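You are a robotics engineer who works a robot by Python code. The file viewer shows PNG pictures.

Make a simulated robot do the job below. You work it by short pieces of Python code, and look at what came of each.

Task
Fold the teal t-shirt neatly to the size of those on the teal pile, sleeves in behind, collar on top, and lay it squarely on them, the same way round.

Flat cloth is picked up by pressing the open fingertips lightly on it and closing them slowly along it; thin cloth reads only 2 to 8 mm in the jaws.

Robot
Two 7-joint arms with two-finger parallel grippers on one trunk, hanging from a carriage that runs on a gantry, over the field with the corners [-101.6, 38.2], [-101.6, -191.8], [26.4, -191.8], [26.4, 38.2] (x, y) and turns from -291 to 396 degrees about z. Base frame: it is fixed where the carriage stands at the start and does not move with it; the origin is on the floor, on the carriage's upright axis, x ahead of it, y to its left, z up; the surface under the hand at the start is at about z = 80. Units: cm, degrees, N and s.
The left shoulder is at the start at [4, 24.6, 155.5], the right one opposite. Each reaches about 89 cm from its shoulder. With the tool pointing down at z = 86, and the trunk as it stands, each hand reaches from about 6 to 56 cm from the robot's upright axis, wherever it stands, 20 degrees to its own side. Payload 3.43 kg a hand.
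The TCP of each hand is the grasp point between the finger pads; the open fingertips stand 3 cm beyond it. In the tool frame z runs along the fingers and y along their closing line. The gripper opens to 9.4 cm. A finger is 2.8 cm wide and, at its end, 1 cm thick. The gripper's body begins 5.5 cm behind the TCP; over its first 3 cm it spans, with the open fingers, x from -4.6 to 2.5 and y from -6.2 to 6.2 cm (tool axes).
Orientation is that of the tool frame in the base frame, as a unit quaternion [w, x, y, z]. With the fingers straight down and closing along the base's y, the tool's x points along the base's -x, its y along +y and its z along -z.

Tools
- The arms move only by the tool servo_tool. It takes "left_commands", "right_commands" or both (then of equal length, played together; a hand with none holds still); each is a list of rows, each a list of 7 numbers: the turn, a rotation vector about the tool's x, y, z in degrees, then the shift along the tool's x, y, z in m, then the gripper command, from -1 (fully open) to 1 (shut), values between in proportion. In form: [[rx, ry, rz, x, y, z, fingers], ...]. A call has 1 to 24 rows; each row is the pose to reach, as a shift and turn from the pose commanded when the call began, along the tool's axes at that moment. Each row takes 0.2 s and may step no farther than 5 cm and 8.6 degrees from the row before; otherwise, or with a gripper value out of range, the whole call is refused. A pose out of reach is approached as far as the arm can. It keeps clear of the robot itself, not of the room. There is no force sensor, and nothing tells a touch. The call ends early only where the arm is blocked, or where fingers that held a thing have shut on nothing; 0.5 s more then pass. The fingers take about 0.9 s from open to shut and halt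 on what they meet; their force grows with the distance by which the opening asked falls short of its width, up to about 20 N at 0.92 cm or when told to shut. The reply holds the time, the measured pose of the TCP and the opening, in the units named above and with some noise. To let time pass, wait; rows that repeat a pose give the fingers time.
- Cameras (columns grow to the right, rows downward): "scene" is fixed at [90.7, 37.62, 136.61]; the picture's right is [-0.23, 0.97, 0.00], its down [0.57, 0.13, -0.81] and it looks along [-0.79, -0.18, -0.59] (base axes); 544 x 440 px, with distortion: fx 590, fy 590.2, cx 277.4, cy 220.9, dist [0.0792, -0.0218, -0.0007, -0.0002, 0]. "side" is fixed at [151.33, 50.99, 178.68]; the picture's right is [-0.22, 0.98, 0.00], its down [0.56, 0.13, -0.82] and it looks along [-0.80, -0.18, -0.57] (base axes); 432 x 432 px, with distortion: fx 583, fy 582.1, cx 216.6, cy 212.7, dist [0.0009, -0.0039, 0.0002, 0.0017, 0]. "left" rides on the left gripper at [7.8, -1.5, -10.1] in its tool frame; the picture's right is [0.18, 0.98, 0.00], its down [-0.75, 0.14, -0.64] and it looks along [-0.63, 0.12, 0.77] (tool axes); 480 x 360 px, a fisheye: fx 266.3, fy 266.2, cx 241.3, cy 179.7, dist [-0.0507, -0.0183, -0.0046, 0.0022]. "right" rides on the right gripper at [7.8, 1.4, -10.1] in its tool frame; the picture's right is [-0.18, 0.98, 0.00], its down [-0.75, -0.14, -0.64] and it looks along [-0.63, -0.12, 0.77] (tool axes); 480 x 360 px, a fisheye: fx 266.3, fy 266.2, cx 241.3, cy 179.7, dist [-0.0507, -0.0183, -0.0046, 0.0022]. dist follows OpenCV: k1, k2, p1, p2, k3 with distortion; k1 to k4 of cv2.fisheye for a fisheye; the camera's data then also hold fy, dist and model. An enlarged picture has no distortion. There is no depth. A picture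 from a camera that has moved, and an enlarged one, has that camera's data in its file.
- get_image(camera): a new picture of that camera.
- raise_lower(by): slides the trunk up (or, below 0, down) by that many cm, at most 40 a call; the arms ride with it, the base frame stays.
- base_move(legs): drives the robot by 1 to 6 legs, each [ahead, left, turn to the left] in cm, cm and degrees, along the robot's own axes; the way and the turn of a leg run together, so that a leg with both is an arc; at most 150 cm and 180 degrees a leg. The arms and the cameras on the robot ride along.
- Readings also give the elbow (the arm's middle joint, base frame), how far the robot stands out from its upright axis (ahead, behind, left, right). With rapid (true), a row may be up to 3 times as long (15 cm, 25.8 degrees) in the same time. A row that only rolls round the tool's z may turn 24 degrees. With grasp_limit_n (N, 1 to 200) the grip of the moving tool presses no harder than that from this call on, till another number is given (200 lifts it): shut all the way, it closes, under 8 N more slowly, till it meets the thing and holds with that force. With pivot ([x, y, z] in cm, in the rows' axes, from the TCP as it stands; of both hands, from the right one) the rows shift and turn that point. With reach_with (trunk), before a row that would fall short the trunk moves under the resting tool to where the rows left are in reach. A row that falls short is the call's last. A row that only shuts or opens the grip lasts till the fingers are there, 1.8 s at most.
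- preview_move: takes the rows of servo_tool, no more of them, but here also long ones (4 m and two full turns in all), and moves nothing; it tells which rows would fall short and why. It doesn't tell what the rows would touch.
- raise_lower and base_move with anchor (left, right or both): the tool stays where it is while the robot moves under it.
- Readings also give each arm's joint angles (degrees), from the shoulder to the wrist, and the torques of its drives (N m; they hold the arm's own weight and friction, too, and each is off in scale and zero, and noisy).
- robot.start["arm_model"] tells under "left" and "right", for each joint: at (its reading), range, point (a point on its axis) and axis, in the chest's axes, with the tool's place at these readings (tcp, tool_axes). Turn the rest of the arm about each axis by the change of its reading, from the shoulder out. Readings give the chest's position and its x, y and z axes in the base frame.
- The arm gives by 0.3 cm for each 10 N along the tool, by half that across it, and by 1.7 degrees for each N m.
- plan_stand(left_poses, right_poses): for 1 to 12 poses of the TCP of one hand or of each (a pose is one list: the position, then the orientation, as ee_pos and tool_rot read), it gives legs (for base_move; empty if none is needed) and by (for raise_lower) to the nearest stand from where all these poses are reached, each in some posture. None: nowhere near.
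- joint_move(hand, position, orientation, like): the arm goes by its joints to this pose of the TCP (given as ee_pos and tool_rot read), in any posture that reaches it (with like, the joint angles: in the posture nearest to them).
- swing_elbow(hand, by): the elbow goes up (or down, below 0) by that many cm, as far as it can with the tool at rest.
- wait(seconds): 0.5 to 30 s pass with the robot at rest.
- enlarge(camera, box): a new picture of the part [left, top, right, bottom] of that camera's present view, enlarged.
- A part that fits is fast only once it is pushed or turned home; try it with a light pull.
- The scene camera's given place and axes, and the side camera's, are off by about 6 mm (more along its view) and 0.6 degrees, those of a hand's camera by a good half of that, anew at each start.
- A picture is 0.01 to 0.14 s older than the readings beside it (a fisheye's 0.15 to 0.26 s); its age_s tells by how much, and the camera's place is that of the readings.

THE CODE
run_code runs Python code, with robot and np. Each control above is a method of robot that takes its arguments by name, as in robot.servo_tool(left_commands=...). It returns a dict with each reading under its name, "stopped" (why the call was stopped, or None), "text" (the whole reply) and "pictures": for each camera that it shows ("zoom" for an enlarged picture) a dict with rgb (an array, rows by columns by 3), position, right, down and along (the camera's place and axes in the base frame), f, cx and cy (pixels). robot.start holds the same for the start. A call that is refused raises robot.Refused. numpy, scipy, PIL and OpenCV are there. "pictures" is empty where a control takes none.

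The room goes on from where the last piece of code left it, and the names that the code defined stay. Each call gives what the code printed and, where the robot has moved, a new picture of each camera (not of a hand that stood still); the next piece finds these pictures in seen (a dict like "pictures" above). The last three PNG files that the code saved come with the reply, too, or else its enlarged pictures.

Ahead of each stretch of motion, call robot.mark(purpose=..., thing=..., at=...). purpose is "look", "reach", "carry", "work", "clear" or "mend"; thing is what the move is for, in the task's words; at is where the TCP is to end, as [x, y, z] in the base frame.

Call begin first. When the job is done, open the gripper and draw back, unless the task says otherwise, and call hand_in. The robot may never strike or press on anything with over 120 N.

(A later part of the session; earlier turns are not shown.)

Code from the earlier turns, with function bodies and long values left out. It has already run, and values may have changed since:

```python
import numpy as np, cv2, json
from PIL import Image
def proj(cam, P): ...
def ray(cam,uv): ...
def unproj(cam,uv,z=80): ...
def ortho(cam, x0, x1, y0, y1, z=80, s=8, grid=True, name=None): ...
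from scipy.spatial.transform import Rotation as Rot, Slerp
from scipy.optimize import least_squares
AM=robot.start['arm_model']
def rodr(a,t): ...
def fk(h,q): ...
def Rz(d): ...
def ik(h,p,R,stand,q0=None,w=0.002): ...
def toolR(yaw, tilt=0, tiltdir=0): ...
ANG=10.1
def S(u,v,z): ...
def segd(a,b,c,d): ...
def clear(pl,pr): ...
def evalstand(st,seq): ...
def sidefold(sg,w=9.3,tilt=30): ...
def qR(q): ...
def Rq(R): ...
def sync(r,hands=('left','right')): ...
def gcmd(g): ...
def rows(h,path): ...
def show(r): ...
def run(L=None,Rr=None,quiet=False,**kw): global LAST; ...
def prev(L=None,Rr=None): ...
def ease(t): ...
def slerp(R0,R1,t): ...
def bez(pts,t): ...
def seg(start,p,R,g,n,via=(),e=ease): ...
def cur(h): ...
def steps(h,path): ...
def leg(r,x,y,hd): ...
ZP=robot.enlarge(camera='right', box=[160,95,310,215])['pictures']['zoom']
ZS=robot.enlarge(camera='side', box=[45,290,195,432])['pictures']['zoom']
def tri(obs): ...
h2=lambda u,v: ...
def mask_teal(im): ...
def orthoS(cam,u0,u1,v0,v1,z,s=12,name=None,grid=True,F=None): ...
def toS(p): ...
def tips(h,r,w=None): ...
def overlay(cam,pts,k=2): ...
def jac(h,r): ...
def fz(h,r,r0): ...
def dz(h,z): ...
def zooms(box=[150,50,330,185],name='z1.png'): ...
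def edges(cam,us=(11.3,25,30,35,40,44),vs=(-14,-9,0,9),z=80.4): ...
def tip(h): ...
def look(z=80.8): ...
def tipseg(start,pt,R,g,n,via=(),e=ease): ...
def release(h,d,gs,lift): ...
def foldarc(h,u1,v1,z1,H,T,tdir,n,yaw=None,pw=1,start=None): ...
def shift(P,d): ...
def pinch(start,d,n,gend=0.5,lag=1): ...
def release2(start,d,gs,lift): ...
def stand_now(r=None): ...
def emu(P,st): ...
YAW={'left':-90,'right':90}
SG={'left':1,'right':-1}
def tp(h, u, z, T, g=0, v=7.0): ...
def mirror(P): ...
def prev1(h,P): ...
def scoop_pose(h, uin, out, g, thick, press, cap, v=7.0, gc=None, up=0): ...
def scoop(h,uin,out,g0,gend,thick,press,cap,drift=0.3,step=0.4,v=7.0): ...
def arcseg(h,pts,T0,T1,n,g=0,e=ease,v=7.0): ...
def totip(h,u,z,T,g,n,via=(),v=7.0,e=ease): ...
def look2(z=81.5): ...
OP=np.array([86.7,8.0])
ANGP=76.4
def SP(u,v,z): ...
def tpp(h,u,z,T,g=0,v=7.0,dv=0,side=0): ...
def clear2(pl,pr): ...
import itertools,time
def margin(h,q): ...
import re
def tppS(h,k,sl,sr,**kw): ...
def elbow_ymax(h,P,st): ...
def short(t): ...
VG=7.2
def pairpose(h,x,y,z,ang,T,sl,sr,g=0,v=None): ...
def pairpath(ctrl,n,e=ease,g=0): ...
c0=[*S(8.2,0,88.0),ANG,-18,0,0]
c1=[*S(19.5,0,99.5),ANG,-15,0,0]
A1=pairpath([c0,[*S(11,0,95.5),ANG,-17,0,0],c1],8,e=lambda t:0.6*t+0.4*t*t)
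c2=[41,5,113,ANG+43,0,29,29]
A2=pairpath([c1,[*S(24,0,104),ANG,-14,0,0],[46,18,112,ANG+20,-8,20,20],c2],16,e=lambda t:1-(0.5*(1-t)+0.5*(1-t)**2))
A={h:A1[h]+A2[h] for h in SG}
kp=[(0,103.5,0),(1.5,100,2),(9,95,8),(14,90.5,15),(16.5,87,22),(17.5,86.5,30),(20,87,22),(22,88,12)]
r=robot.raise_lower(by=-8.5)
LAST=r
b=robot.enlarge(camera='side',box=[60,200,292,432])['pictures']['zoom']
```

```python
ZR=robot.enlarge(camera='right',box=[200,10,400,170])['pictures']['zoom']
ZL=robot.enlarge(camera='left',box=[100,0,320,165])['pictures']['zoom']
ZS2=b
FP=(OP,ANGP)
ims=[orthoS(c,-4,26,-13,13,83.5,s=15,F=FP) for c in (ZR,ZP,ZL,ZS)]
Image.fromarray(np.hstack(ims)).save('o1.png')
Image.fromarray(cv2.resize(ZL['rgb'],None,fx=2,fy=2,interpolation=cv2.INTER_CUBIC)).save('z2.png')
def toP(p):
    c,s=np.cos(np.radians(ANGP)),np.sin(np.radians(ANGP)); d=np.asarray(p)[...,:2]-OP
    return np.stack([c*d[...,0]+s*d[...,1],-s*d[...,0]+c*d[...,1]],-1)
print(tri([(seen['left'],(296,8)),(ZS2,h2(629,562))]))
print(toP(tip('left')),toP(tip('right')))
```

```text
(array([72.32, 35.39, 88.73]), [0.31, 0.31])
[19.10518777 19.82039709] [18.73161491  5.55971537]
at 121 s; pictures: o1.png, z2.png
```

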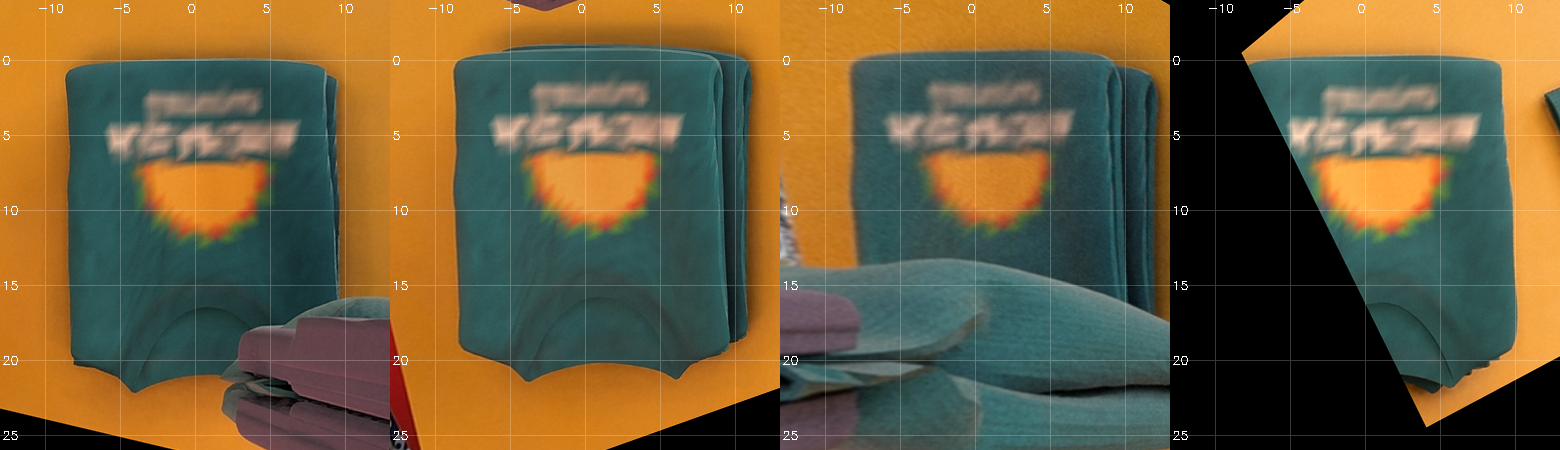

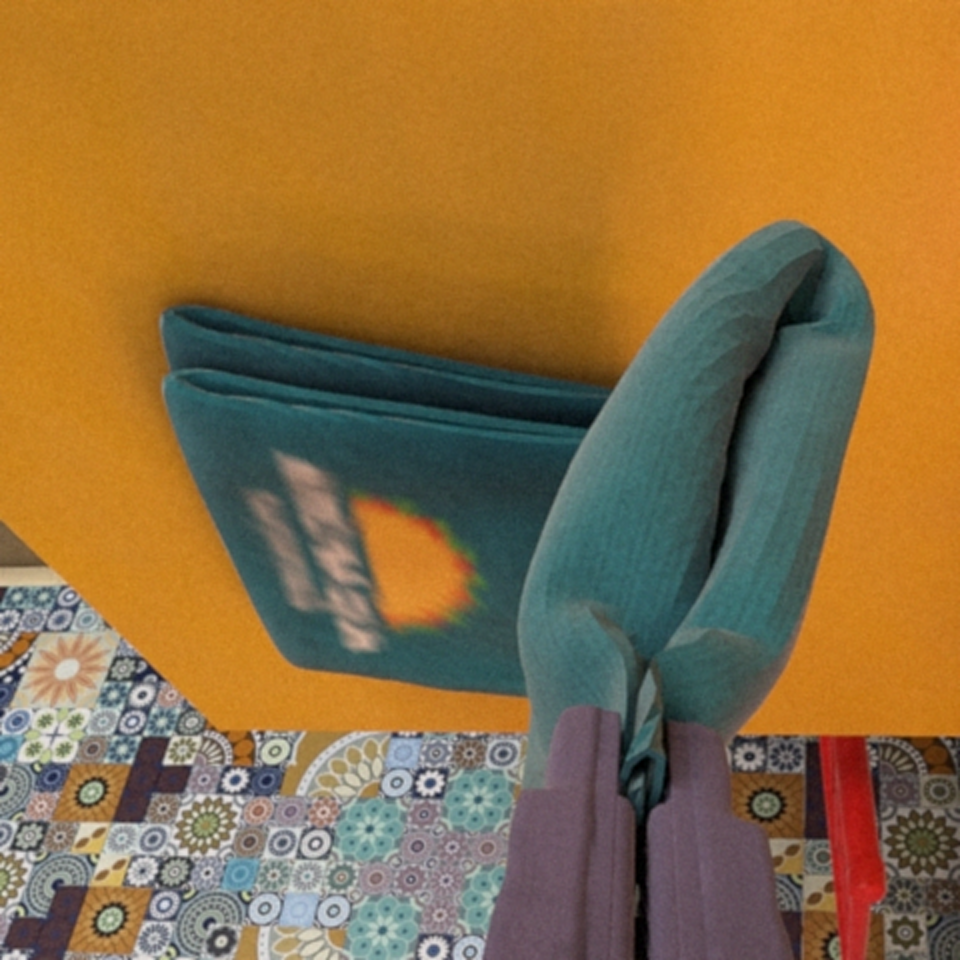

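```python
OP=SP(-0.35,0.15,0)[:2]; ANGP=77.6
def PPq(u,v,z,T,sl=29,sr=29): return [*SP(u,v,z),ANGP,T,sl,sr]
cn=[*((tip('left')+tip('right'))/2),ANG+43+21.6,0,29,29]
s0=stand_now(); print(s0)
for Tf,sr in ((25,29),(35,29),(35,35)):
  kp=[PPq(9,6,106,8),PPq(-1,0,104,15),PPq(3,0,101.5,17),PPq(10,0,96,20,29,sr),PPq(15,0,91,Tf-5,29,sr),PPq(17.8,0,87.3,Tf,29,sr),PPq(21,0,88,Tf-10,29,sr),PPq(24,0,91,Tf-20,29,sr)]
  for st in [s0,(26.2,13,34.4,135.4),(26.2,16,34.4,135.4),(26.2,16,31,135.4),(26.2,19,31,135.4),(26.2,13,34.4,131)]:
    Ls=emu([pairpose('left',*k) for k in kp],st); Rs_=emu([pairpose('right',*k) for k in kp],st)
    print(Tf,sr,np.round(st,1),round(max(elbow_ymax('left',pairpose('left',*k),st) for k in kp)),short(robot.preview_move(left_commands=rows('left',Ls),right_commands=rows('right',Rs_))['text']))
```

```text
(26.07, 9.82, np.float64(34.19542312493892), 135.37)
25 29 [ 26.1   9.8  34.2 135.4] 52 left: row 1, 2, 3, 4, 5, 6, 7, 8 (row 1: the arm would meet the robot's body; short by 7.0 cm and 4.0 degrees | right: row 1, 2 (row 1: joint 6 at its end; short by 6.8 cm and 4.0 degrees
25 29 [ 26.2  13.   34.4 135.4] 53 left: row 1, 2, 3, 4, 5, 6, 7, 8 (row 1: the arm would meet the robot's body; short by 9.5 cm and 5.0 degrees | right: row 1, 2 (row 1: joint 6 at its end; short by 9.6 cm and 4.0 degrees
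25 29 [ 26.2  16.   34.4 135.4] 54 left: row 1, 2, 3, 4, 5, 6, 7, 8 (row 1: the arm would meet the robot's body; short by 12.5 cm and 5.0 degrees | right: row 1, 2 (row 1: joint 6 at its end; short by 12.1 cm and 4.0 degrees
25 29 [ 26.2  16.   31.  135.4] 55 left: row 1, 2, 3, 4, 5, 6, 7, 8 (row 1: the arm would meet the robot's body; short by 9.6 cm and 5.0 degrees | right: row 1, 2 (row 1: joint 6 at its end; short by 7.5 cm and 4.0 degrees
25 29 [ 26.2  19.   31.  135.4] 56 left: row 1, 2, 3, 4, 5, 6, 7, 8 (row 1: the arm would meet the robot's body; short by 11.5 cm and 5.0 degrees | right: row 1 (row 1: joint 6 at its end; short by 9.4 cm and 4.0 degrees
25 29 [ 26.2  13.   34.4 131. ] 54 left: row 1, 2, 3, 4, 5, 6, 7, 8 (row 1: the arm would meet the other arm; short by 10.0 cm and 5.0 degrees | right: row 1, 2, 3, 4 (row 1: joint 6 at its end; short by 12.9 cm and 6.0 degrees
35 29 [ 26.1   9.8  34.2 135.4] 52 left: row 1, 2, 3, 4, 5, 6, 7, 8 (row 1: the arm would meet the robot's body; short by 7.0 cm and 4.0 degrees | right: row 1, 2, 6, 7, 8 (row 1: joint 6 at its end; short by 6.8 cm and 4.0 degrees
35 29 [ 26.2  13.   34.4 135.4] 53 left: row 1, 2, 3, 4, 5, 6, 7, 8 (row 1: the arm would meet the robot's body; short by 9.5 cm and 5.0 degrees | right: row 1, 2, 6, 7 (row 1: joint 6 at its end; short by 9.6 cm and 4.0 degrees
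35 29 [ 26.2  16.   34.4 135.4] 54 left: row 1, 2, 3, 4, 5, 6, 7, 8 (row 1: the arm would meet the robot's body; short by 12.5 cm and 5.0 degrees | right: row 1, 2 (row 1: joint 6 at its end; short by 12.1 cm and 4.0 degrees
35 29 [ 26.2  16.   31.  135.4] 55 left: row 1, 2, 3, 4, 5, 6, 7, 8 (row 1: the arm would meet the robot's body; short by 9.6 cm and 5.0 degrees | right: row 1, 2, 6, 7 (row 1: joint 6 at its end; short by 7.5 cm and 4.0 degrees
35 29 [ 26.2  19.   31.  135.4] 56 left: row 1, 2, 3, 4, 5, 6, 7, 8 (row 1: the arm would meet the robot's body; short by 11.5 cm and 5.0 degrees | right: row 1 (row 1: joint 6 at its end; short by 9.4 cm and 4.0 degrees
35 29 [ 26.2  13.   34.4 131. ] 54 left: row 1, 2, 3, 4, 5, 6, 7, 8 (row 1: the arm would meet the other arm; short by 10.0 cm and 5.0 degrees | right: row 1, 2, 3, 4 (row 1: joint 6 at its end; short by 12.9 cm and 6.0 degrees
35 35 [ 26.1   9.8  34.2 135.4] 52 left: row 1, 2, 3, 4, 5, 6, 7, 8 (row 1: the arm would meet the robot's body; short by 7.0 cm and 4.0 degrees | right: row 1, 2, 6, 7, 8 (row 1: joint 6 at its end; short by 6.8 cm and 4.0 degrees
35 35 [ 26.2  13.   34.4 135.4] 53 left: row 1, 2, 3, 4, 5, 6, 7, 8 (row 1: the arm would meet the robot's body; short by 9.5 cm and 5.0 degrees | right: row 1, 2, 6, 7 (row 1: joint 6 at its end; short by 9.6 cm and 4.0 degrees
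35 35 [ 26.2  16.   34.4 135.4] 54 left: row 1, 2, 3, 4, 5, 6, 7, 8 (row 1: the arm would meet the robot's body; short by 12.5 cm and 5.0 degrees | right: row 1, 2 (row 1: joint 6 at its end; short by 12.1 cm and 4.0 degrees
35 35 [ 26.2  16.   31.  135.4] 55 left: row 1, 2, 3, 4, 5, 6, 7, 8 (row 1: the arm would meet the robot's body; short by 9.6 cm and 5.0 degrees | right: row 1, 2, 6, 7 (row 1: joint 6 at its end; short by 7.5 cm and 4.0 degrees
35 35 [ 26.2  19.   31.  135.4] 56 left: row 1, 2, 3, 4, 5, 6, 7, 8 (row 1: the arm would meet the robot's body; short by 11.5 cm and 5.0 degrees | right: row 1 (row 1: joint 6 at its end; short by 9.4 cm and 4.0 degrees
35 35 [ 26.2  13.   34.4 131. ] 54 left: row 1, 2, 3, 4, 5, 6, 7, 8 (row 1: the arm would meet the other arm; short by 10.0 cm and 5.0 degrees | right: row 1, 2, 3, 4 (row 1: joint 6 at its end; short by 12.9 cm and 6.0 degrees
at 121 s; pictures: scene, side
```

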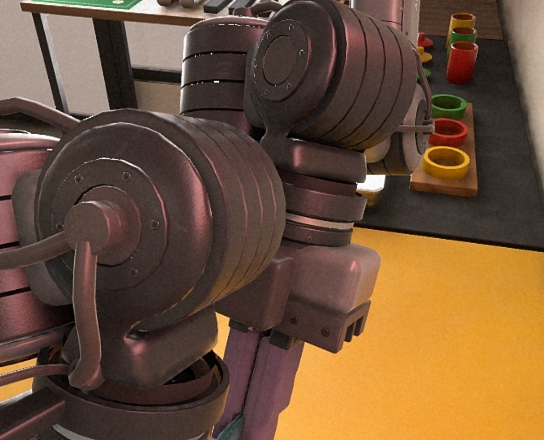

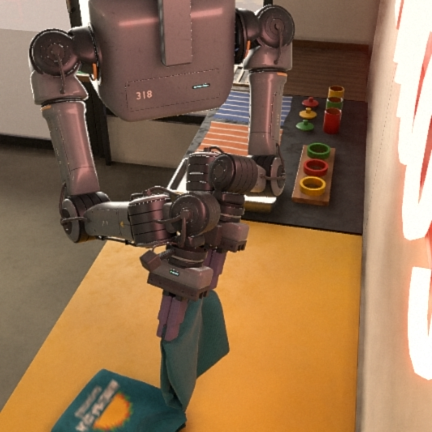

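```python
def test(kp,st):
    Ls=emu([pairpose('left',*k) for k in kp],st); Rs_=emu([pairpose('right',*k) for k in kp],st)
    return round(max(elbow_ymax('left',pairpose('left',*k),st) for k in kp)),short(robot.preview_move(left_commands=rows('left',Ls),right_commands=rows('right',Rs_))['text'])
for T0,sd in ((0,29),(-6,29),(0,35),(8,35)):
  kp=[PPq(14,5,104.6,0,sd,sd),PPq(6,1,104.6,T0,sd,sd),PPq(-1,0,104,T0,sd,sd),PPq(3,0,101,T0+2,sd,sd),PPq(10,0,96,10,sd,sd),PPq(15,0,91,18,sd,sd),PPq(17.8,0,87.3,22,sd,sd),PPq(21,0,88,14,sd,sd)]
  for st in [s0,(s0[0],s0[1],s0[2],139),(s0[0],s0[1],s0[2],143),(26.2,10,28,135.4),(26.2,10,28,140),(26.2,4,34,138)]:
    print(T0,sd,np.round(st,1),*test(kp,st))
```

```text
0 29 [ 26.1   9.8  34.2 135.4] 52 left: row 1, 2, 3, 4, 5, 6, 7, 8 (row 1: the arm would meet the robot's body; short by 6.8 cm and 3.0 degrees
0 29 [ 26.1   9.8  34.2 139. ] 52 left: row 1, 2, 3, 4, 5, 6, 7, 8 (row 1: the arm would meet the robot's body; short by 8.5 cm and 3.0 degrees | right: row 7 (row 7: the arm is stretched; short by 0.7 cm and 1.0 degrees
0 29 [ 26.1   9.8  34.2 143. ] 51 left: row 1, 2, 3, 4, 5, 6, 7, 8 (row 1: the arm would meet the robot's body; short by 10.8 cm and 3.0 degrees | right: row 7, 8 (row 7: the arm is stretched; short by 2.6 cm and 2.0 degrees
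0 29 [ 26.2  10.   28.  135.4] 54 left: row 1, 2, 3, 4, 5, 6, 7, 8 (row 1: the arm would meet the robot's body; short by 1.1 cm and 2.0 degrees | right: row 7, 8 (row 7: the arm would meet the other arm; short by 2.1 cm and 2.0 degrees
0 29 [ 26.2  10.   28.  140. ] 53 left: row 1, 2, 3, 4, 5, 6, 7, 8 (row 1: the arm would meet the robot's body; short by 4.9 cm and 8.0 degrees | right: row 7, 8 (row 7: the arm is stretched; short by 3.3 cm and 3.0 degrees
0 29 [ 26.2   4.   34.  138. ] 49 left: row 1, 2, 3, 4, 5, 6, 7, 8 (row 1: the arm would meet the robot's body; short by 5.1 cm and 3.0 degrees | right: row 7, 8 (row 7: the arm is stretched; short by 3.7 cm and 3.0 degrees
-6 29 [ 26.1   9.8  34.2 135.4] 52 left: row 1, 2, 3, 4, 5, 6, 7, 8 (row 1: the arm would meet the robot's body; short by 6.8 cm and 3.0 degrees
-6 29 [ 26.1   9.8  34.2 139. ] 52 left: row 1, 2, 3, 4, 5, 6, 7, 8 (row 1: the arm would meet the robot's body; short by 8.5 cm and 3.0 degrees | right: row 7 (row 7: the arm is stretched; short by 0.8 cm and 1.0 degrees
-6 29 [ 26.1   9.8  34.2 143. ] 51 left: row 1, 2, 3, 4, 5, 6, 7, 8 (row 1: the arm would meet the robot's body; short by 10.8 cm and 3.0 degrees | right: row 7, 8 (row 7: the arm is stretched; short by 2.6 cm and 2.0 degrees
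-6 29 [ 26.2  10.   28.  135.4] 54 left: row 1, 2, 3, 4, 5, 6, 7, 8 (row 1: the arm would meet the robot's body; short by 1.1 cm and 2.0 degrees | right: row 7, 8 (row 7: the arm would meet the other arm; short by 2.1 cm and 2.0 degrees
-6 29 [ 26.2  10.   28.  140. ] 53 left: row 1, 2, 3, 4, 5, 6, 7, 8 (row 1: the arm would meet the robot's body; short by 4.9 cm and 8.0 degrees | right: row 7, 8 (row 7: the arm is stretched; short by 3.3 cm and 3.0 degrees
-6 29 [ 26.2   4.   34.  138. ] 49 left: row 1, 2, 3, 4, 5, 6, 7, 8 (row 1: the arm would meet the robot's body; short by 5.1 cm and 3.0 degrees | right: row 7, 8 (row 7: the arm is stretched; short by 3.7 cm and 3.0 degrees
0 35 [ 26.1   9.8  34.2 135.4] 53 left: row 1, 2, 3, 4, 5, 6, 7, 8 (row 1: the arm would meet the robot's body; short by 7.8 cm and 5.0 degrees
0 35 [ 26.1   9.8  34.2 139. ] 53 left: row 1, 2, 3, 4, 5, 6, 7, 8 (row 1: the arm would meet the robot's body; short by 8.5 cm and 6.0 degrees | right: row 7 (row 7: the arm is stretched; short by 0.5 cm and 0.0 degrees
0 35 [ 26.1   9.8  34.2 143. ] 52 left: row 1, 2, 3, 4, 5, 6, 7, 8 (row 1: the arm would meet the robot's body; short by 10.9 cm and 6.0 degrees | right: row 7, 8 (row 7: the arm is stretched; short by 2.3 cm and 2.0 degrees
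0 35 [ 26.2  10.   28.  135.4] 55 left: row 1, 2, 3, 4, 5, 6, 7, 8 (row 1: the arm would meet the robot's body; short by 3.0 cm and 9.0 degrees | right: row 7, 8 (row 7: the arm is stretched; short by 1.1 cm and 1.0 degrees
0 35 [ 26.2  10.   28.  140. ] 54 left: row 1, 2, 3, 4, 5, 6, 7, 8 (row 1: the arm would meet the robot's body; short by 5.0 cm and 9.0 degrees | right: row 7, 8 (row 7: the arm is stretched; short by 3.0 cm and 2.0 degrees
0 35 [ 26.2   4.   34.  138. ] 50 left: row 1, 2, 3, 4, 5, 6, 7, 8 (row 1: the arm would meet the robot's body; short by 5.0 cm and 5.0 degrees | right: row 7, 8 (row 7: the arm is stretched; short by 3.3 cm and 3.0 degrees
8 35 [ 26.1   9.8  34.2 135.4] 53 left: row 1, 2, 3, 4, 5, 6, 7, 8 (row 1: the arm would meet the robot's body; short by 7.8 cm and 5.0 degrees
8 35 [ 26.1   9.8  34.2 139. ] 53 left: row 1, 2, 3, 4, 5, 6, 7, 8 (row 1: the arm would meet the robot's body; short by 8.5 cm and 6.0 degrees | right: row 7 (row 7: the arm is stretched; short by 0.5 cm and 0.0 degrees
8 35 [ 26.1   9.8  34.2 143. ] 52 left: row 1, 2, 3, 4, 5, 6, 7, 8 (row 1: the arm would meet the robot's body; short by 10.9 cm and 6.0 degrees | right: row 7, 8 (row 7: the arm is stretched; short by 2.3 cm and 2.0 degrees
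8 35 [ 26.2  10.   28.  135.4] 55 left: row 1, 2, 3, 4, 5, 6, 7, 8 (row 1: the arm would meet the robot's body; short by 3.0 cm and 9.0 degrees | right: row 7, 8 (row 7: the arm is stretched; short by 1.1 cm and 1.0 degrees
8 35 [ 26.2  10.   28.  140. ] 54 left: row 1, 2, 3, 4, 5, 6, 7, 8 (row 1: the arm would meet the robot's body; short by 5.0 cm and 9.0 degrees | right: row 7, 8 (row 7: the arm is stretched; short by 3.0 cm and 2.0 degrees
8 35 [ 26.2   4.   34.  138. ] 50 left: row 1, 2, 3, 4, 5, 6, 7, 8 (row 1: the arm would meet the robot's body; short by 5.0 cm and 5.0 degrees | right: row 7, 8 (row 7: the arm is stretched; short by 3.3 cm and 3.0 degrees
at 121 s; pictures: scene, side
```

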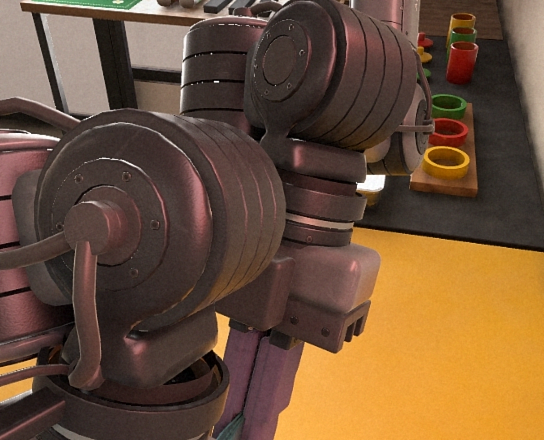

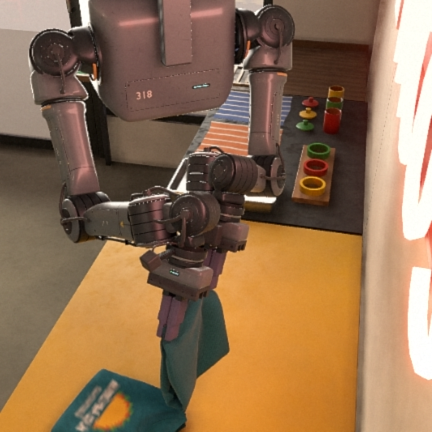

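```python
p,R,g=cur('left')
for nm,d in (('fwd',[5,0,0]),('right',[0,-5,0]),('down',[0,0,-5]),('up',[0,0,3]),('left',[0,5,0]),('fwd10',[10,0,0])):
    print(nm,short(prev1('left',[(p+np.array(d),R,g)])))
def camd(h,q):
    t,Rt,pts=fk(h,q); c=t+Rt@np.array([7.8,-1.5*SG[h],-10.1])
    return round(segd(c,c,pts[3],pts[4]),1),round(float(np.linalg.norm(c-pts[4])),1)
print('now',camd('left',LAST['left_joint angles']))
print('start',camd('left',AM['left']['at']),camd('right',AM['right']['at']))
def family(h,P,st,q5s,q0):
    bx,by,hd,cz=st; Rb=Rz(hd); pc=Rb.T@(P[0]-np.array([bx,by,cz])); Rc=Rb.T@P[1]; q=np.array(q0,float)
    for q5 in q5s:
        def f(x):
            t,Rt,_=fk(h,np.r_[x[:4],q5,x[4:]]); return np.r_[t-pc,Rot.from_matrix(Rt@Rc.T).as_rotvec()*30]
        s=least_squares(f,np.r_[q[:4],q[5:]],max_nfev=60); q=np.r_[s.x[:4],q5,s.x[4:]]
        t,Rt,pts=fk(h,q)
        print('   ',q.round(0),round(float(np.linalg.norm(s.fun)),1),'elb',(Rb@pts[3]+np.array([bx,by,cz])).round(0),camd(h,q))
print('present'); family('left',cur('left'),s0,[69,55,40,20,0,-20,-40],LAST['left_joint angles'])
print('hang'); family('left',pairpose('left',*PPq(-1,0,104,0)),s0,[69,55,40,20,0,-20,-40],LAST['left_joint angles'])
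print('end'); family('left',pairpose('left',*PPq(17.8,0,87.3,22)),s0,[69,55,40,20,0,-20,-40],LAST['left_joint angles'])
```

```text
fwd left: row 1 (row 1: the arm would meet the robot's body; short by 2.0 cm and 0.0 degrees
right every row is in reach
down left: row 1 (row 1: the arm would meet the robot's body; short by 2.0 cm and 0.0 degrees
up every row is in reach
left every row is in reach
fwd10 left: row 1 (row 1: the arm would meet the robot's body; short by 8.8 cm and 0.0 degrees
now (np.float64(8.8), 10.0)
start (np.float64(8.1), 8.1) (np.float64(8.9), 8.9)
present
    [  28.  -10.  -46.   99.   69. -105.  -66.] 0.0 elb [ 34.  36. 107.] (np.float64(8.8), 10.0)
    [  23.  -11.  -41.  101.   55. -102.  -58.] 0.0 elb [ 33.  34. 106.] (np.float64(8.9), 9.6)
    [  20.  -13.  -37.  103.   40. -100.  -48.] 0.0 elb [ 32.  32. 106.] (np.float64(8.7), 9.0)
    [ 16. -16. -31. 105.  20. -99. -36.] 0.0 elb [ 31.  30. 105.] (np.float64(8.4), 8.4)
    [ 14. -19. -25. 105.   0. -99. -23.] 0.0 elb [ 31.  28. 105.] (np.float64(7.9), 7.9)
    [ 13. -23. -19. 105. -20. -99. -10.] 0.0 elb [ 31.  26. 106.] (np.float64(7.7), 7.7)
    [  13.  -27.  -12.  103.  -40. -100.    2.] 0.0 elb [ 33.  25. 107.] (np.float64(7.6), 7.7)
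hang
    [ 21. -46. -48.  64.  69. -72. -60.] 0.0 elb [ 38.  17. 116.] (np.float64(12.7), 13.0)
    [ 24. -38. -55.  69.  55. -81. -40.] 0.0 elb [ 38.  20. 113.] (np.float64(10.8), 10.8)
    [ 25. -34. -56.  73.  40. -85. -24.] 0.0 elb [ 38.  22. 112.] (np.float64(9.8), 9.8)
    [ 26. -30. -55.  76.  20. -86.  -5.] 0.0 elb [ 38.  24. 111.] (np.float64(9.5), 9.5)
    [ 27. -29. -53.  77.   0. -87.  13.] 0.0 elb [ 38.  25. 111.] (np.float64(9.9), 9.9)
    [ 29. -28. -50.  76. -20. -86.  30.] 0.0 elb [ 39.  26. 111.] (np.float64(10.9), 10.9)
    [ 33. -28. -47.  73. -40. -85.  49.] 0.0 elb [ 40.  27. 113.] (np.float64(12.4), 12.4)
end
    [  66.  -45.   82.   40.   69.  -39. -135.] 5.4 elb [ 48.  28. 125.] (np.float64(18.9), 18.9)
    [  67.  -34.   99.   17.   55.  -20. -129.] 0.0 elb [ 47.  34. 123.] (np.float64(18.8), 18.8)
    [ 67. -22.  72. -13.  40. -29. -95.] 0.0 elb [ 46.  41. 123.] (np.float64(17.9), 17.9)
    [ 70. -20.  49. -22.  20. -36. -69.] 0.0 elb [ 47.  42. 126.] (np.float64(16.7), 16.7)
    [ 72. -21.  30. -24.   0. -38. -45.] 0.0 elb [ 47.  41. 128.] (np.float64(15.9), 15.9)
    [ 71. -23.  11. -22. -20. -36. -22.] 0.0 elb [ 48.  39. 128.] (np.float64(15.7), 15.7)
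    [ 68. -24. -14. -13. -40. -29.   5.] 0.0 elb [ 48.  37. 127.] (np.float64(16.4), 16.4)
at 121 s; pictures: scene, side
```

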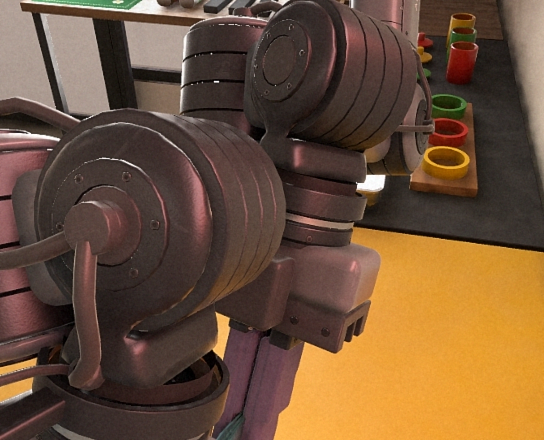

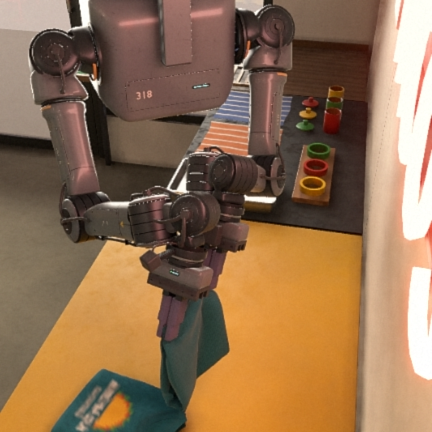

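```python
def jac6(h,q):
    m=AM[h]; R=np.eye(3); t=np.zeros(3); ax=[];pt=[]
    for i in range(7):
        a=np.array(m['axis'][i]); a=a/np.linalg.norm(a); p=np.array(m['point'][i])
        pt.append(R@p+t); ax.append(R@a)
        Ri=rodr(a,np.radians(q[i]-m['at'][i])); t=R@(p-Ri@p)+t; R=R@Ri
    tcp=R@np.array(m['tcp'])+t
    return np.array([np.r_[np.cross(a,tcp-p),a*30] for a,p in zip(ax,pt)]).T*np.pi/180
def solve6(h,q,pc,Rc,it=12):
    q=np.array(q,float)
    for _ in range(it):
        t,Rt,_=fk(h,q); e=np.r_[pc-t,Rot.from_matrix(Rc@Rt.T).as_rotvec()*30]
        if np.linalg.norm(e)<1e-3: break
        d=np.linalg.pinv(jac6(h,q))@e; q=q+d*min(1,10/np.max(np.abs(d)))
    return q,np.linalg.norm(e)
def trace(h,P,st,q0,sgn,n=60,every=4,ds=3):
    bx,by,hd,cz=st; Rb=Rz(hd); pc=Rb.T@(P[0]-np.array([bx,by,cz])); Rc=Rb.T@P[1]
    q,e=solve6(h,q0,pc,Rc,60); prevd=None
    for i in range(n):
        nv=np.linalg.svd(jac6(h,q))[2][-1]
        if prevd is None: nv=nv*np.sign(nv[1])*sgn
        elif nv@prevd<0: nv=-nv
        prevd=nv
        if i%every==0:
            t,Rt,pts=fk(h,q); print('   ',q.round(0),'elb',(Rb@pts[3]+np.array([bx,by,cz])).round(0),camd(h,q),'margin',round(margin(h,q)))
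        q,e=solve6(h,q+ds*nv,pc,Rc)
print('present'); trace('left',cur('left'),s0,LAST['left_joint angles'],1,n=72)
for nm,k in (('hang',PPq(-1,0,104,0)),('end',PPq(17.8,0,87.3,22))):
    print(nm); trace('left',pairpose('left',*k),s0,[50,-15,-70,70,20,-70,-10],1,n=56)
```

```text
present
    [  27.  -10.  -46.   99.   69. -104.  -66.] elb [ 34.  36. 107.] (np.float64(8.8), 10.0) margin 11
    [  31.   -8.  -49.   97.   78. -107.  -71.] elb [ 35.  37. 108.] (np.float64(8.5), 10.2) margin 6
    [  35.   -6.  -53.   95.   87. -110.  -75.] elb [ 36.  39. 109.] (np.float64(8.1), 10.2) margin -3
    [  39.   -4.  -58.   94.   95. -115.  -78.] elb [ 37.  41. 110.] (np.float64(7.6), 10.1) margin -11
    [  44.   -2.  -63.   92.  102. -120.  -80.] elb [ 38.  43. 112.] (np.float64(7.1), 9.8) margin -18
    [  49.   -0.  -69.   90.  109. -125.  -80.] elb [ 39.  45. 114.] (np.float64(6.7), 9.3) margin -25
    [  54.    2.  -76.   88.  115. -131.  -79.] elb [ 40.  46. 116.] (np.float64(6.4), 8.8) margin -31
    [  59.    3.  -83.   87.  120. -137.  -77.] elb [ 41.  48. 118.] (np.float64(6.2), 8.2) margin -36
    [  64.    3.  -90.   86.  125. -142.  -75.] elb [ 42.  49. 121.] (np.float64(6.1), 7.7) margin -41
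    [  70.    3.  -97.   84.  130. -148.  -72.] elb [ 43.  49. 123.] (np.float64(6.1), 7.3) margin -46
    [  75.    2. -105.   83.  134. -153.  -68.] elb [ 44.  49. 126.] (np.float64(6.2), 7.0) margin -50
    [  80.    1. -112.   82.  139. -159.  -65.] elb [ 44.  49. 128.] (np.float64(6.4), 6.9) margin -55
    [  84.   -2. -119.   80.  144. -163.  -60.] elb [ 45.  48. 131.] (np.float64(6.6), 6.9) margin -60
    [  89.   -4. -126.   79.  149. -168.  -56.] elb [ 46.  47. 133.] (np.float64(6.9), 7.0) margin -65
    [  93.   -7. -133.   78.  155. -172.  -51.] elb [ 47.  46. 135.] (np.float64(7.2), 7.2) margin -71
    [  96.  -11. -140.   77.  160. -175.  -45.] elb [ 48.  44. 136.] (np.float64(7.5), 7.5) margin -76
    [  99.  -15. -146.   76.  166. -178.  -39.] elb [ 48.  42. 138.] (np.float64(7.8), 7.8) margin -82
    [ 102.  -19. -153.   76.  171. -180.  -33.] elb [ 49.  40. 139.] (np.float64(8.0), 8.0) margin -87
hang
    [ 26. -30. -55.  76.  20. -86.  -5.] elb [ 38.  24. 111.] (np.float64(9.5), 9.5) margin -7
    [ 27. -29. -54.  76.  11. -86.   3.] elb [ 38.  25. 111.] (np.float64(9.6), 9.6) margin -6
    [ 27. -29. -53.  77.   2. -87.  11.] elb [ 38.  25. 111.] (np.float64(9.8), 9.8) margin -6
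    [ 28. -28. -52.  76.  -7. -87.  19.] elb [ 38.  26. 111.] (np.float64(10.2), 10.2) margin -5
    [ 29. -28. -50.  76. -16. -86.  27.] elb [ 39.  26. 111.] (np.float64(10.7), 10.7) margin -5
    [ 30. -28. -49.  75. -25. -86.  35.] elb [ 39.  26. 112.] (np.float64(11.2), 11.2) margin -5
    [ 32. -28. -48.  74. -33. -85.  43.] elb [ 40.  27. 112.] (np.float64(11.9), 11.9) margin -5
    [ 34. -29. -47.  72. -42. -84.  51.] elb [ 40.  27. 113.] (np.float64(12.6), 12.6) margin -6
    [ 36. -29. -47.  70. -50. -83.  59.] elb [ 41.  28. 113.] (np.float64(13.4), 13.4) margin -6
    [ 39. -29. -47.  68. -57. -81.  68.] elb [ 42.  28. 114.] (np.float64(14.1), 14.2) margin -6
    [ 42. -28. -49.  66. -63. -78.  76.] elb [ 43.  29. 116.] (np.float64(14.9), 15.1) margin -5
    [ 47. -28. -51.  64. -68. -73.  84.] elb [ 44.  30. 117.] (np.float64(15.8), 16.0) margin -5
    [ 51. -27. -56.  63. -72. -67.  92.] elb [ 45.  31. 119.] (np.float64(16.6), 16.8) margin -4
    [ 56. -26. -61.  63. -73. -61.  99.] elb [ 46.  32. 120.] (np.float64(17.4), 17.5) margin -3
end
    [ 36. -28.   6.  42. -22. -68. -21.] elb [ 41.  31. 113.] (np.float64(11.9), 11.9) margin -5
    [ 37. -26.   3.  40. -29. -66. -13.] elb [ 41.  32. 113.] (np.float64(12.2), 12.2) margin -3
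    [ 39. -24.  -0.  37. -35. -62.  -5.] elb [ 41.  33. 113.] (np.float64(12.6), 12.6) margin -1
    [ 41. -22.  -5.  34. -41. -58.   3.] elb [ 42.  35. 114.] (np.float64(13.2), 13.2) margin 1
    [ 44. -20. -10.  31. -45. -53.  10.] elb [ 42.  36. 115.] (np.float64(14.0), 14.0) margin 3
    [ 47. -18. -16.  27. -49. -47.  16.] elb [ 43.  37. 116.] (np.float64(14.7), 14.7) margin 5
    [ 50. -17. -22.  24. -51. -41.  22.] elb [ 44.  38. 117.] (np.float64(15.5), 15.5) margin 6
    [ 52. -17. -29.  22. -53. -34.  28.] elb [ 44.  38. 118.] (np.float64(16.2), 16.2) margin 6
    [ 55. -17. -37.  19. -54. -27.  33.] elb [ 45.  38. 119.] (np.float64(16.9), 16.9) margin 6
    [ 58. -17. -44.  17. -55. -20.  38.] elb [ 45.  38. 120.] (np.float64(17.5), 17.5) margin 6
    [ 59. -17. -52.  16. -55. -14.  43.] elb [ 46.  38. 121.] (np.float64(17.9), 17.9) margin 6
    [ 61. -17. -60.  16. -55.  -7.  49.] elb [ 46.  38. 121.] (np.float64(18.3), 18.3) margin 6
    [ 62. -16. -68.  19. -54.  -2.  56.] elb [ 46.  38. 121.] (np.float64(18.5), 18.5) margin 7
    [ 63. -15. -76.  22. -53.   3.  62.] elb [ 46.  39. 121.] (np.float64(18.6), 18.6) margin 8
at 121 s; pictures: none, as the robot has not moved
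```

```python
def test2(seq):
    Ls=[emu([pairpose('left',*k)],st)[0] for k,st in seq]; Rs_=[emu([pairpose('right',*k)],st)[0] for k,st in seq]
    return round(max(elbow_ymax('left',pairpose('left',*k),st) for k,st in seq)),short(robot.preview_move(left_commands=rows('left',Ls),right_commands=rows('right',Rs_))['text'])
sd=29
K=[PPq(-1,0,104,0,sd,sd),PPq(3,0,101,3,sd,sd),PPq(10,0,96,10,sd,sd),PPq(15,0,91,18,sd,sd),PPq(17.8,0,87.3,22,sd,sd),PPq(21,0,88,14,sd,sd)]
for S1 in [(26.2,-2,15,135.4),(26.2,-6,20,135.4),(26.2,-10,25,135.4),(26.2,-12,34,135.4),(26.2,2,10,135.4),(26.2,-2,15,141),(26.2,-10,25,141)]:
    for S2 in [(26.2,12,30,135.4)]:
        seq=[(K[0],S1),(K[1],S1),(K[2],S1),(K[2],S2),(K[3],S2),(K[4],S2),(K[5],S2)]
        print(S1,S2,*test2(seq))
print('via waypoints at this stand')
for wp in [(22,6,104.6),(26,4,104.6),(30,4,104.6),(24,0,104.6),(30,10,104.6)]:
    seq=[(PPq(*wp,0),s0)]+[(k,s0) for k in K]
    print(wp,*test2(seq))
```

```text
(26.2, -2, 15, 135.4) (26.2, 12, 30, 135.4) 50 left: row 3, 4, 5, 6, 7 (row 3: the arm would meet the robot's body; short by 8.6 cm and 7.0 degrees | right: row 3 (row 3: the arm would meet the other arm; short by 1.3 cm and 1.0 degrees
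(26.2, -6, 20, 135.4) (26.2, 12, 30, 135.4) 50 left: row 2, 3, 4, 5, 6, 7 (row 2: the arm would meet the robot's body; short by 2.2 cm and 1.0 degrees | right: row 3 (row 3: the arm would meet the other arm; short by 3.2 cm and 3.0 degrees
(26.2, -10, 25, 135.4) (26.2, 12, 30, 135.4) 50 left: row 2, 3 (row 2: the arm would meet the robot's body; short by 5.0 cm and 3.0 degrees | right: row 3 (row 3: the arm would meet the other arm; short by 5.2 cm and 5.0 degrees
(26.2, -12, 34, 135.4) (26.2, 12, 30, 135.4) 50 left: row 1, 2, 3, 4, 5, 6, 7 (row 1: the arm would meet the robot's body; short by 5.8 cm and 3.0 degrees
(26.2, 2, 10, 135.4) (26.2, 12, 30, 135.4) 50 left: row 1, 3, 4, 5, 6, 7 (row 1: the arm would meet the robot's body; short by 0.6 cm and 3.0 degrees | right: row 3 (row 3: joint 2 at its end; short by 0.6 cm and 0.0 degrees
(26.2, -2, 15, 141) (26.2, 12, 30, 135.4) 50 left: row 1, 2, 3 (row 1: the arm would meet the robot's body; short by 3.5 cm and 9.0 degrees | right: row 3 (row 3: the arm would meet the other arm; short by 7.7 cm and 7.0 degrees
(26.2, -10, 25, 141) (26.2, 12, 30, 135.4) 50 left: row 1, 2, 3 (row 1: the arm would meet the robot's body; short by 6.5 cm and 9.0 degrees | right: row 3, 4 (row 3: the arm would meet the other arm; short by 6.6 cm and 6.0 degrees
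via waypoints at this stand
(22, 6, 104.6) 56 left: row 1, 2, 3, 4, 5, 6, 7 (row 1: the arm would meet the robot's body; short by 3.2 cm and 2.0 degrees
(26, 4, 104.6) 56 left: row 1, 2, 3, 4, 5, 6, 7 (row 1: the arm would meet the robot's body; short by 6.7 cm and 2.0 degrees
(30, 4, 104.6) 56 left: row 1, 2, 3, 4, 5, 6, 7 (row 1: the arm would meet the robot's body; short by 8.6 cm and 2.0 degrees
(24, 0, 104.6) 52 left: row 1, 2, 3, 4, 5, 6, 7 (row 1: the arm would meet the robot's body; short by 9.5 cm and 2.0 degrees
(30, 10, 104.6) 60 left: row 2, 3, 4, 5, 6, 7 (row 2: the arm would meet the robot's body; short by 32.6 cm and 0.0 degrees
at 121 s; pictures: scene, side
```

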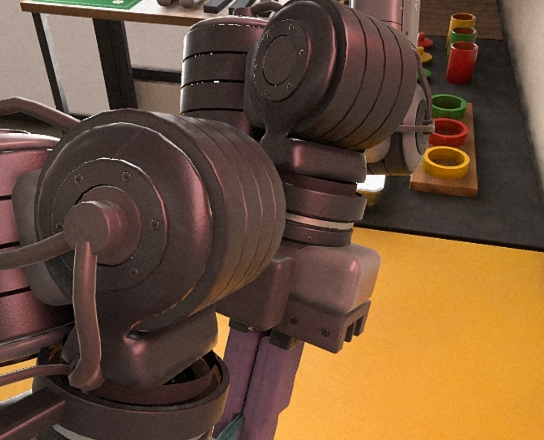

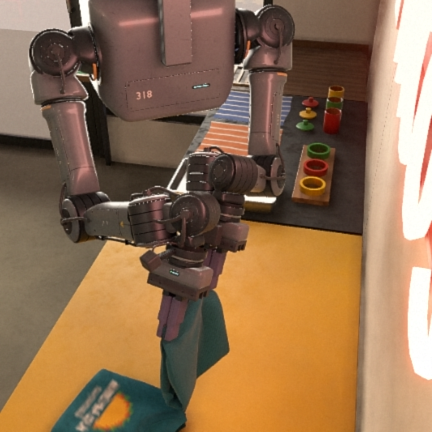

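```python
for Tn in (-12,-20,-28):
  for w1 in [(17,10,104.8),(14,5,104.8),(10,2,104.8)]:
    seq=[(PPq(*w1,Tn),s0),(PPq(3,0,104.8,Tn),s0),(PPq(-1,0,104,Tn*0.3),s0)]+[(k,s0) for k in K[1:]]
    print(Tn,w1,*test2(seq))
```

```text
-12 (17, 10, 104.8) 54 left: row 2, 3, 4, 5, 6, 7, 8 (row 2: the arm would meet the robot's body; short by 9.4 cm and 0.0 degrees | right: row 7 (row 7: the arm would meet the other arm; short by 4.1 cm and 3.0 degrees
-12 (14, 5, 104.8) 50 left: row 1, 2, 3, 4, 5, 6, 7, 8 (row 1: the arm would meet the robot's body; short by 0.9 cm and 1.0 degrees | right: row 7 (row 7: the arm would meet the other arm; short by 3.6 cm and 3.0 degrees
-12 (10, 2, 104.8) 47 left: row 1, 2, 3, 4, 5, 6, 7, 8 (row 1: the arm would meet the robot's body; short by 9.6 cm and 9.0 degrees
-20 (17, 10, 104.8) 53 left: row 1, 2, 3, 4, 5, 6 (row 1: the arm would meet the robot's body; short by 1.0 cm and 5.0 degrees | right: row 5 (row 5: the arm would meet the other arm; short by 2.9 cm and 2.0 degrees
-20 (14, 5, 104.8) 48 left: row 2, 3, 4, 5, 6 (row 2: the arm would meet the robot's body; short by 8.6 cm and 0.0 degrees | right: row 5 (row 5: the arm would meet the other arm; short by 2.8 cm and 2.0 degrees
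-20 (10, 2, 104.8) 47 left: row 1, 2, 3, 4, 5, 6 (row 1: the arm would meet the robot's body; short by 3.6 cm and 5.0 degrees | right: row 5 (row 5: the arm would meet the other arm; short by 1.1 cm and 1.0 degrees
-28 (17, 10, 104.8) 50 left: row 1, 2, 3, 4, 5 (row 1: the arm would meet the robot's body; short by 2.0 cm and 12.0 degrees | right: row 2 (row 2: the arm would meet the robot's body; short by 8.2 cm and 0.0 degrees
-28 (14, 5, 104.8) 47 left: row 2, 3, 4, 5 (row 2: the arm would meet the robot's body; short by 6.9 cm and 0.0 degrees | right: row 2, 5 (row 2: the arm would meet the robot's body; short by 4.7 cm and 0.0 degrees
-28 (10, 2, 104.8) 47 left: row 1, 2, 3, 4, 5 (row 1: the arm would meet the robot's body; short by 1.0 cm and 2.0 degrees | right: row 2, 5 (row 2: the arm would meet the robot's body; short by 3.2 cm and 0.0 degrees
at 121 s; pictures: scene, side
```

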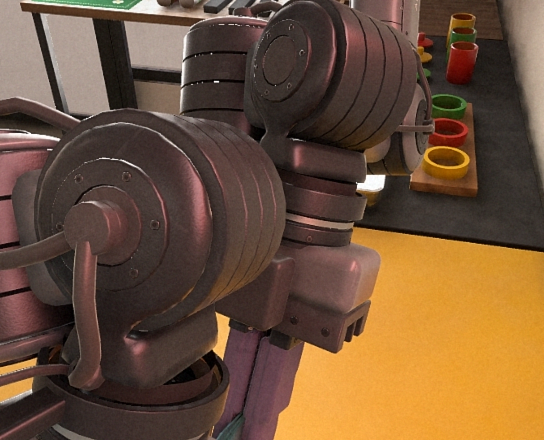

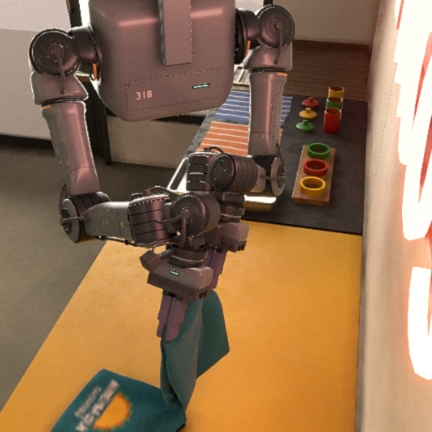

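```python
for nm,k in (('W(14,5) T-20',PPq(14,5,104.8,-20)),('W(20,5) T-15',PPq(20,5,104.8,-15))):
    print(nm); trace('left',pairpose('left',*k),s0,LAST['left_joint angles'],1,n=28,every=4); print('  other way'); trace('left',pairpose('left',*k),s0,LAST['left_joint angles'],-1,n=64,every=4)
rng=np.random.default_rng(0); good=[]; t0=time.time()
while time.time()-t0<45:
    w1=(rng.uniform(12,30),rng.uniform(0,13),rng.uniform(104.5,107),rng.uniform(-28,0),rng.uniform(29,42),29)
    w2=(rng.uniform(3,20),rng.uniform(-5,5),rng.uniform(104.5,107),rng.uniform(-25,0),rng.uniform(25,40),29)
    seq=[(PPq(*w1),s0)]*2+[(PPq(*w2),s0)]*2+[(k,s0) for k in K]
    e,t=test2(seq)
    m=re.search(r'left: row ([\d, ]+)',t); first=int(m.group(1).split(',')[0]) if m else 99
    good.append((first,np.round(w1).tolist(),np.round(w2).tolist(),e,t))
good.sort(key=lambda x:-x[0]); print(len(good))
for g_ in good[:8]: print(g_)
```

```text
W(14,5) T-20
    [ 44. -15. -75.  80.  74. -97. -37.] elb [ 41.  35. 113.] (np.float64(8.3), 8.7) margin 8
    [ 43. -14. -74.  82.  65. -97. -30.] elb [ 41.  36. 113.] (np.float64(8.2), 8.4) margin 9
    [ 42. -13. -72.  84.  56. -96. -22.] elb [ 40.  37. 112.] (np.float64(8.2), 8.2) margin 10
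    [ 41. -12. -71.  86.  47. -96. -15.] elb [ 39.  37. 112.] (np.float64(8.1), 8.1) margin 11
    [ 40. -11. -69.  88.  38. -96.  -8.] elb [ 39.  37. 111.] (np.float64(8.1), 8.1) margin 12
    [ 39. -10. -67.  89.  28. -96.  -1.] elb [ 38.  37. 111.] (np.float64(8.3), 8.3) margin 13
    [ 38. -10. -64.  90.  19. -95.   6.] elb [ 38.  37. 110.] (np.float64(8.5), 8.5) margin 13
  other way
    [ 44. -15. -75.  80.  74. -97. -37.] elb [ 41.  35. 113.] (np.float64(8.3), 8.7) margin 8
    [ 46. -17. -76.  77.  82. -98. -45.] elb [ 42.  35. 114.] (np.float64(8.3), 9.0) margin 2
    [ 47. -19. -77.  74.  91. -99. -52.] elb [ 42.  34. 115.] (np.float64(8.4), 9.4) margin -7
    [  49.  -20.  -79.   71.   99. -102.  -59.] elb [ 43.  34. 116.] (np.float64(8.3), 9.7) margin -15
    [  53.  -21.  -83.   68.  106. -107.  -62.] elb [ 44.  34. 117.] (np.float64(7.8), 9.4) margin -22
    [  58.  -20.  -89.   66.  111. -115.  -61.] elb [ 45.  35. 119.] (np.float64(7.1), 8.6) margin -27
    [  62.  -20.  -95.   64.  114. -122.  -59.] elb [ 46.  36. 121.] (np.float64(6.4), 7.7) margin -30
    [  67.  -20. -102.   63.  118. -130.  -56.] elb [ 47.  36. 123.] (np.float64(5.9), 6.9) margin -34
    [  71.  -21. -109.   61.  121. -137.  -53.] elb [ 48.  36. 125.] (np.float64(5.6), 6.2) margin -37
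    [  76.  -22. -115.   60.  124. -145.  -50.] elb [ 48.  36. 127.] (np.float64(5.3), 5.8) margin -40
    [  80.  -24. -122.   58.  127. -152.  -47.] elb [ 49.  35. 128.] (np.float64(5.4), 5.8) margin -43
    [  83.  -26. -129.   56.  130. -160.  -43.] elb [ 49.  34. 130.] (np.float64(5.8), 6.0) margin -46
    [  86.  -29. -136.   54.  134. -167.  -39.] elb [ 49.  33. 131.] (np.float64(6.4), 6.5) margin -52
    [  89.  -32. -143.   52.  138. -173.  -35.] elb [ 49.  32. 132.] (np.float64(7.1), 7.2) margin -58
    [  91.  -35. -149.   50.  142. -180.  -30.] elb [ 49.  31. 133.] (np.float64(7.9), 8.0) margin -65
    [  93.  -38. -156.   48.  146. -186.  -25.] elb [ 49.  29. 134.] (np.float64(8.6), 8.8) margin -71
W(20,5) T-15
    [ 37. -16. -56.  82.  70. -91. -53.] elb [ 39.  34. 111.] (np.float64(9.9), 10.5) margin 7
    [ 36. -15. -56.  84.  62. -91. -45.] elb [ 39.  35. 110.] (np.float64(9.6), 9.9) margin 8
    [ 35. -13. -55.  85.  53. -91. -37.] elb [ 38.  35. 110.] (np.float64(9.3), 9.4) margin 10
    [ 34. -12. -54.  87.  44. -92. -30.] elb [ 37.  36. 110.] (np.float64(9.1), 9.1) margin 11
    [ 34. -11. -53.  88.  35. -92. -22.] elb [ 37.  36. 109.] (np.float64(8.8), 8.8) margin 12
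    [ 33. -11. -51.  89.  26. -92. -15.] elb [ 37.  36. 109.] (np.float64(8.7), 8.7) margin 12
    [ 32. -10. -49.  90.  17. -92.  -7.] elb [ 36.  36. 109.] (np.float64(8.7), 8.7) margin 13
  other way
    [ 37. -16. -56.  82.  70. -91. -53.] elb [ 39.  34. 111.] (np.float64(9.9), 10.5) margin 7
    [ 37. -18. -55.  79.  78. -90. -62.] elb [ 40.  33. 111.] (np.float64(10.3), 11.2) margin 5
    [ 37. -21. -53.  77.  85. -87. -70.] elb [ 40.  32. 112.] (np.float64(10.8), 12.1) margin -1
    [ 35. -25. -49.  76.  89. -83. -79.] elb [ 40.  30. 112.] (np.float64(11.6), 13.2) margin -5
    [ 33. -29. -43.  75.  90. -77. -85.] elb [ 40.  27. 113.] (np.float64(12.6), 14.2) margin -6
    [ 30. -34. -37.  76.  89. -70. -90.] elb [ 40.  24. 113.] (np.float64(13.6), 15.2) margin -11
    [ 27. -39. -31.  76.  87. -63. -95.] elb [ 40.  22. 114.] (np.float64(14.7), 16.0) margin -16
    [ 24. -44. -25.  77.  84. -56. -99.] elb [ 39.  19. 115.] (np.float64(15.6), 16.7) margin -21
    [  22.  -49.  -19.   78.   81.  -49. -103.] elb [ 39.  17. 117.] (np.float64(16.6), 17.3) margin -26
    [  21.  -55.  -12.   79.   78.  -43. -107.] elb [ 39.  15. 119.] (np.float64(17.3), 17.7) margin -32
    [  20.  -60.   -5.   81.   74.  -37. -111.] elb [ 39.  13. 121.] (np.float64(17.9), 18.1) margin -37
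    [  20.  -65.    2.   82.   70.  -31. -115.] elb [ 39.  11. 123.] (np.float64(18.4), 18.4) margin -42
    [  22.  -70.   10.   83.   67.  -26. -119.] elb [ 40.  10. 125.] (np.float64(18.6), 18.6) margin -47
    [  26.  -74.   19.   83.   63.  -23. -122.] elb [ 40.  10. 127.] (np.float64(18.7), 18.7) margin -51
    [  32.  -77.   28.   84.   60.  -20. -125.] elb [ 40.   9. 129.] (np.float64(18.7), 18.7) margin -54
    [  38.  -79.   37.   84.   58.  -18. -126.] elb [ 40.   9. 130.] (np.float64(18.8), 18.8) margin -56
137
(5, [18.0, 6.0, 107.0, -12.0, 32.0, 29.0], [7.0, 4.0, 105.0, -22.0, 29.0, 29.0], 53, "left: row 5, 6, 7, 8 (row 5: the arm would meet the robot's body; short by 8.0 cm and 22.0 degrees | right: row 7 (row 7: the arm would meet the other arm; short by 1.0 cm and 1.0 degrees")
(5, [15.0, 13.0, 107.0, -15.0, 40.0, 29.0], [13.0, 2.0, 107.0, -23.0, 38.0, 29.0], 56, "left: row 5 (row 5: the arm would meet the robot's body; short by 12.1 cm and 23.0 degrees")
(5, [29.0, 3.0, 106.0, -27.0, 31.0, 29.0], [18.0, 3.0, 106.0, -19.0, 33.0, 29.0], 52, "left: row 5 (row 5: the arm would meet the robot's body; short by 18.2 cm and 20.0 degrees")
(5, [22.0, 3.0, 106.0, -23.0, 37.0, 29.0], [12.0, 2.0, 106.0, -22.0, 34.0, 29.0], 51, "left: row 5, 6, 7, 8 (row 5: the arm would meet the robot's body; short by 12.3 cm and 23.0 degrees | right: row 7 (row 7: the arm would meet the other arm; short by 1.6 cm and 1.0 degrees")
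(5, [25.0, 11.0, 106.0, -18.0, 36.0, 29.0], [13.0, 4.0, 105.0, -21.0, 38.0, 29.0], 58, "left: row 5 (row 5: the arm would meet the robot's body; short by 11.2 cm and 19.0 degrees")
(5, [14.0, 11.0, 107.0, -24.0, 40.0, 29.0], [12.0, 2.0, 105.0, -20.0, 38.0, 29.0], 52, "left: row 5 (row 5: the arm would meet the robot's body; short by 11.6 cm and 20.0 degrees")
(5, [18.0, 5.0, 106.0, -19.0, 36.0, 29.0], [14.0, 3.0, 105.0, -24.0, 29.0, 29.0], 51, "left: row 5, 6, 7, 8 (row 5: the arm would meet the robot's body; short by 13.3 cm and 22.0 degrees | right: row 8 (row 8: the arm would meet the other arm; short by 6.2 cm and 7.0 degrees")
(5, [21.0, 10.0, 105.0, -24.0, 42.0, 29.0], [18.0, 4.0, 106.0, -24.0, 36.0, 29.0], 56, "left: row 5 (row 5: the arm would meet the robot's body; short by 14.0 cm and 20.0 degrees")
at 121 s; pictures: scene, side
```

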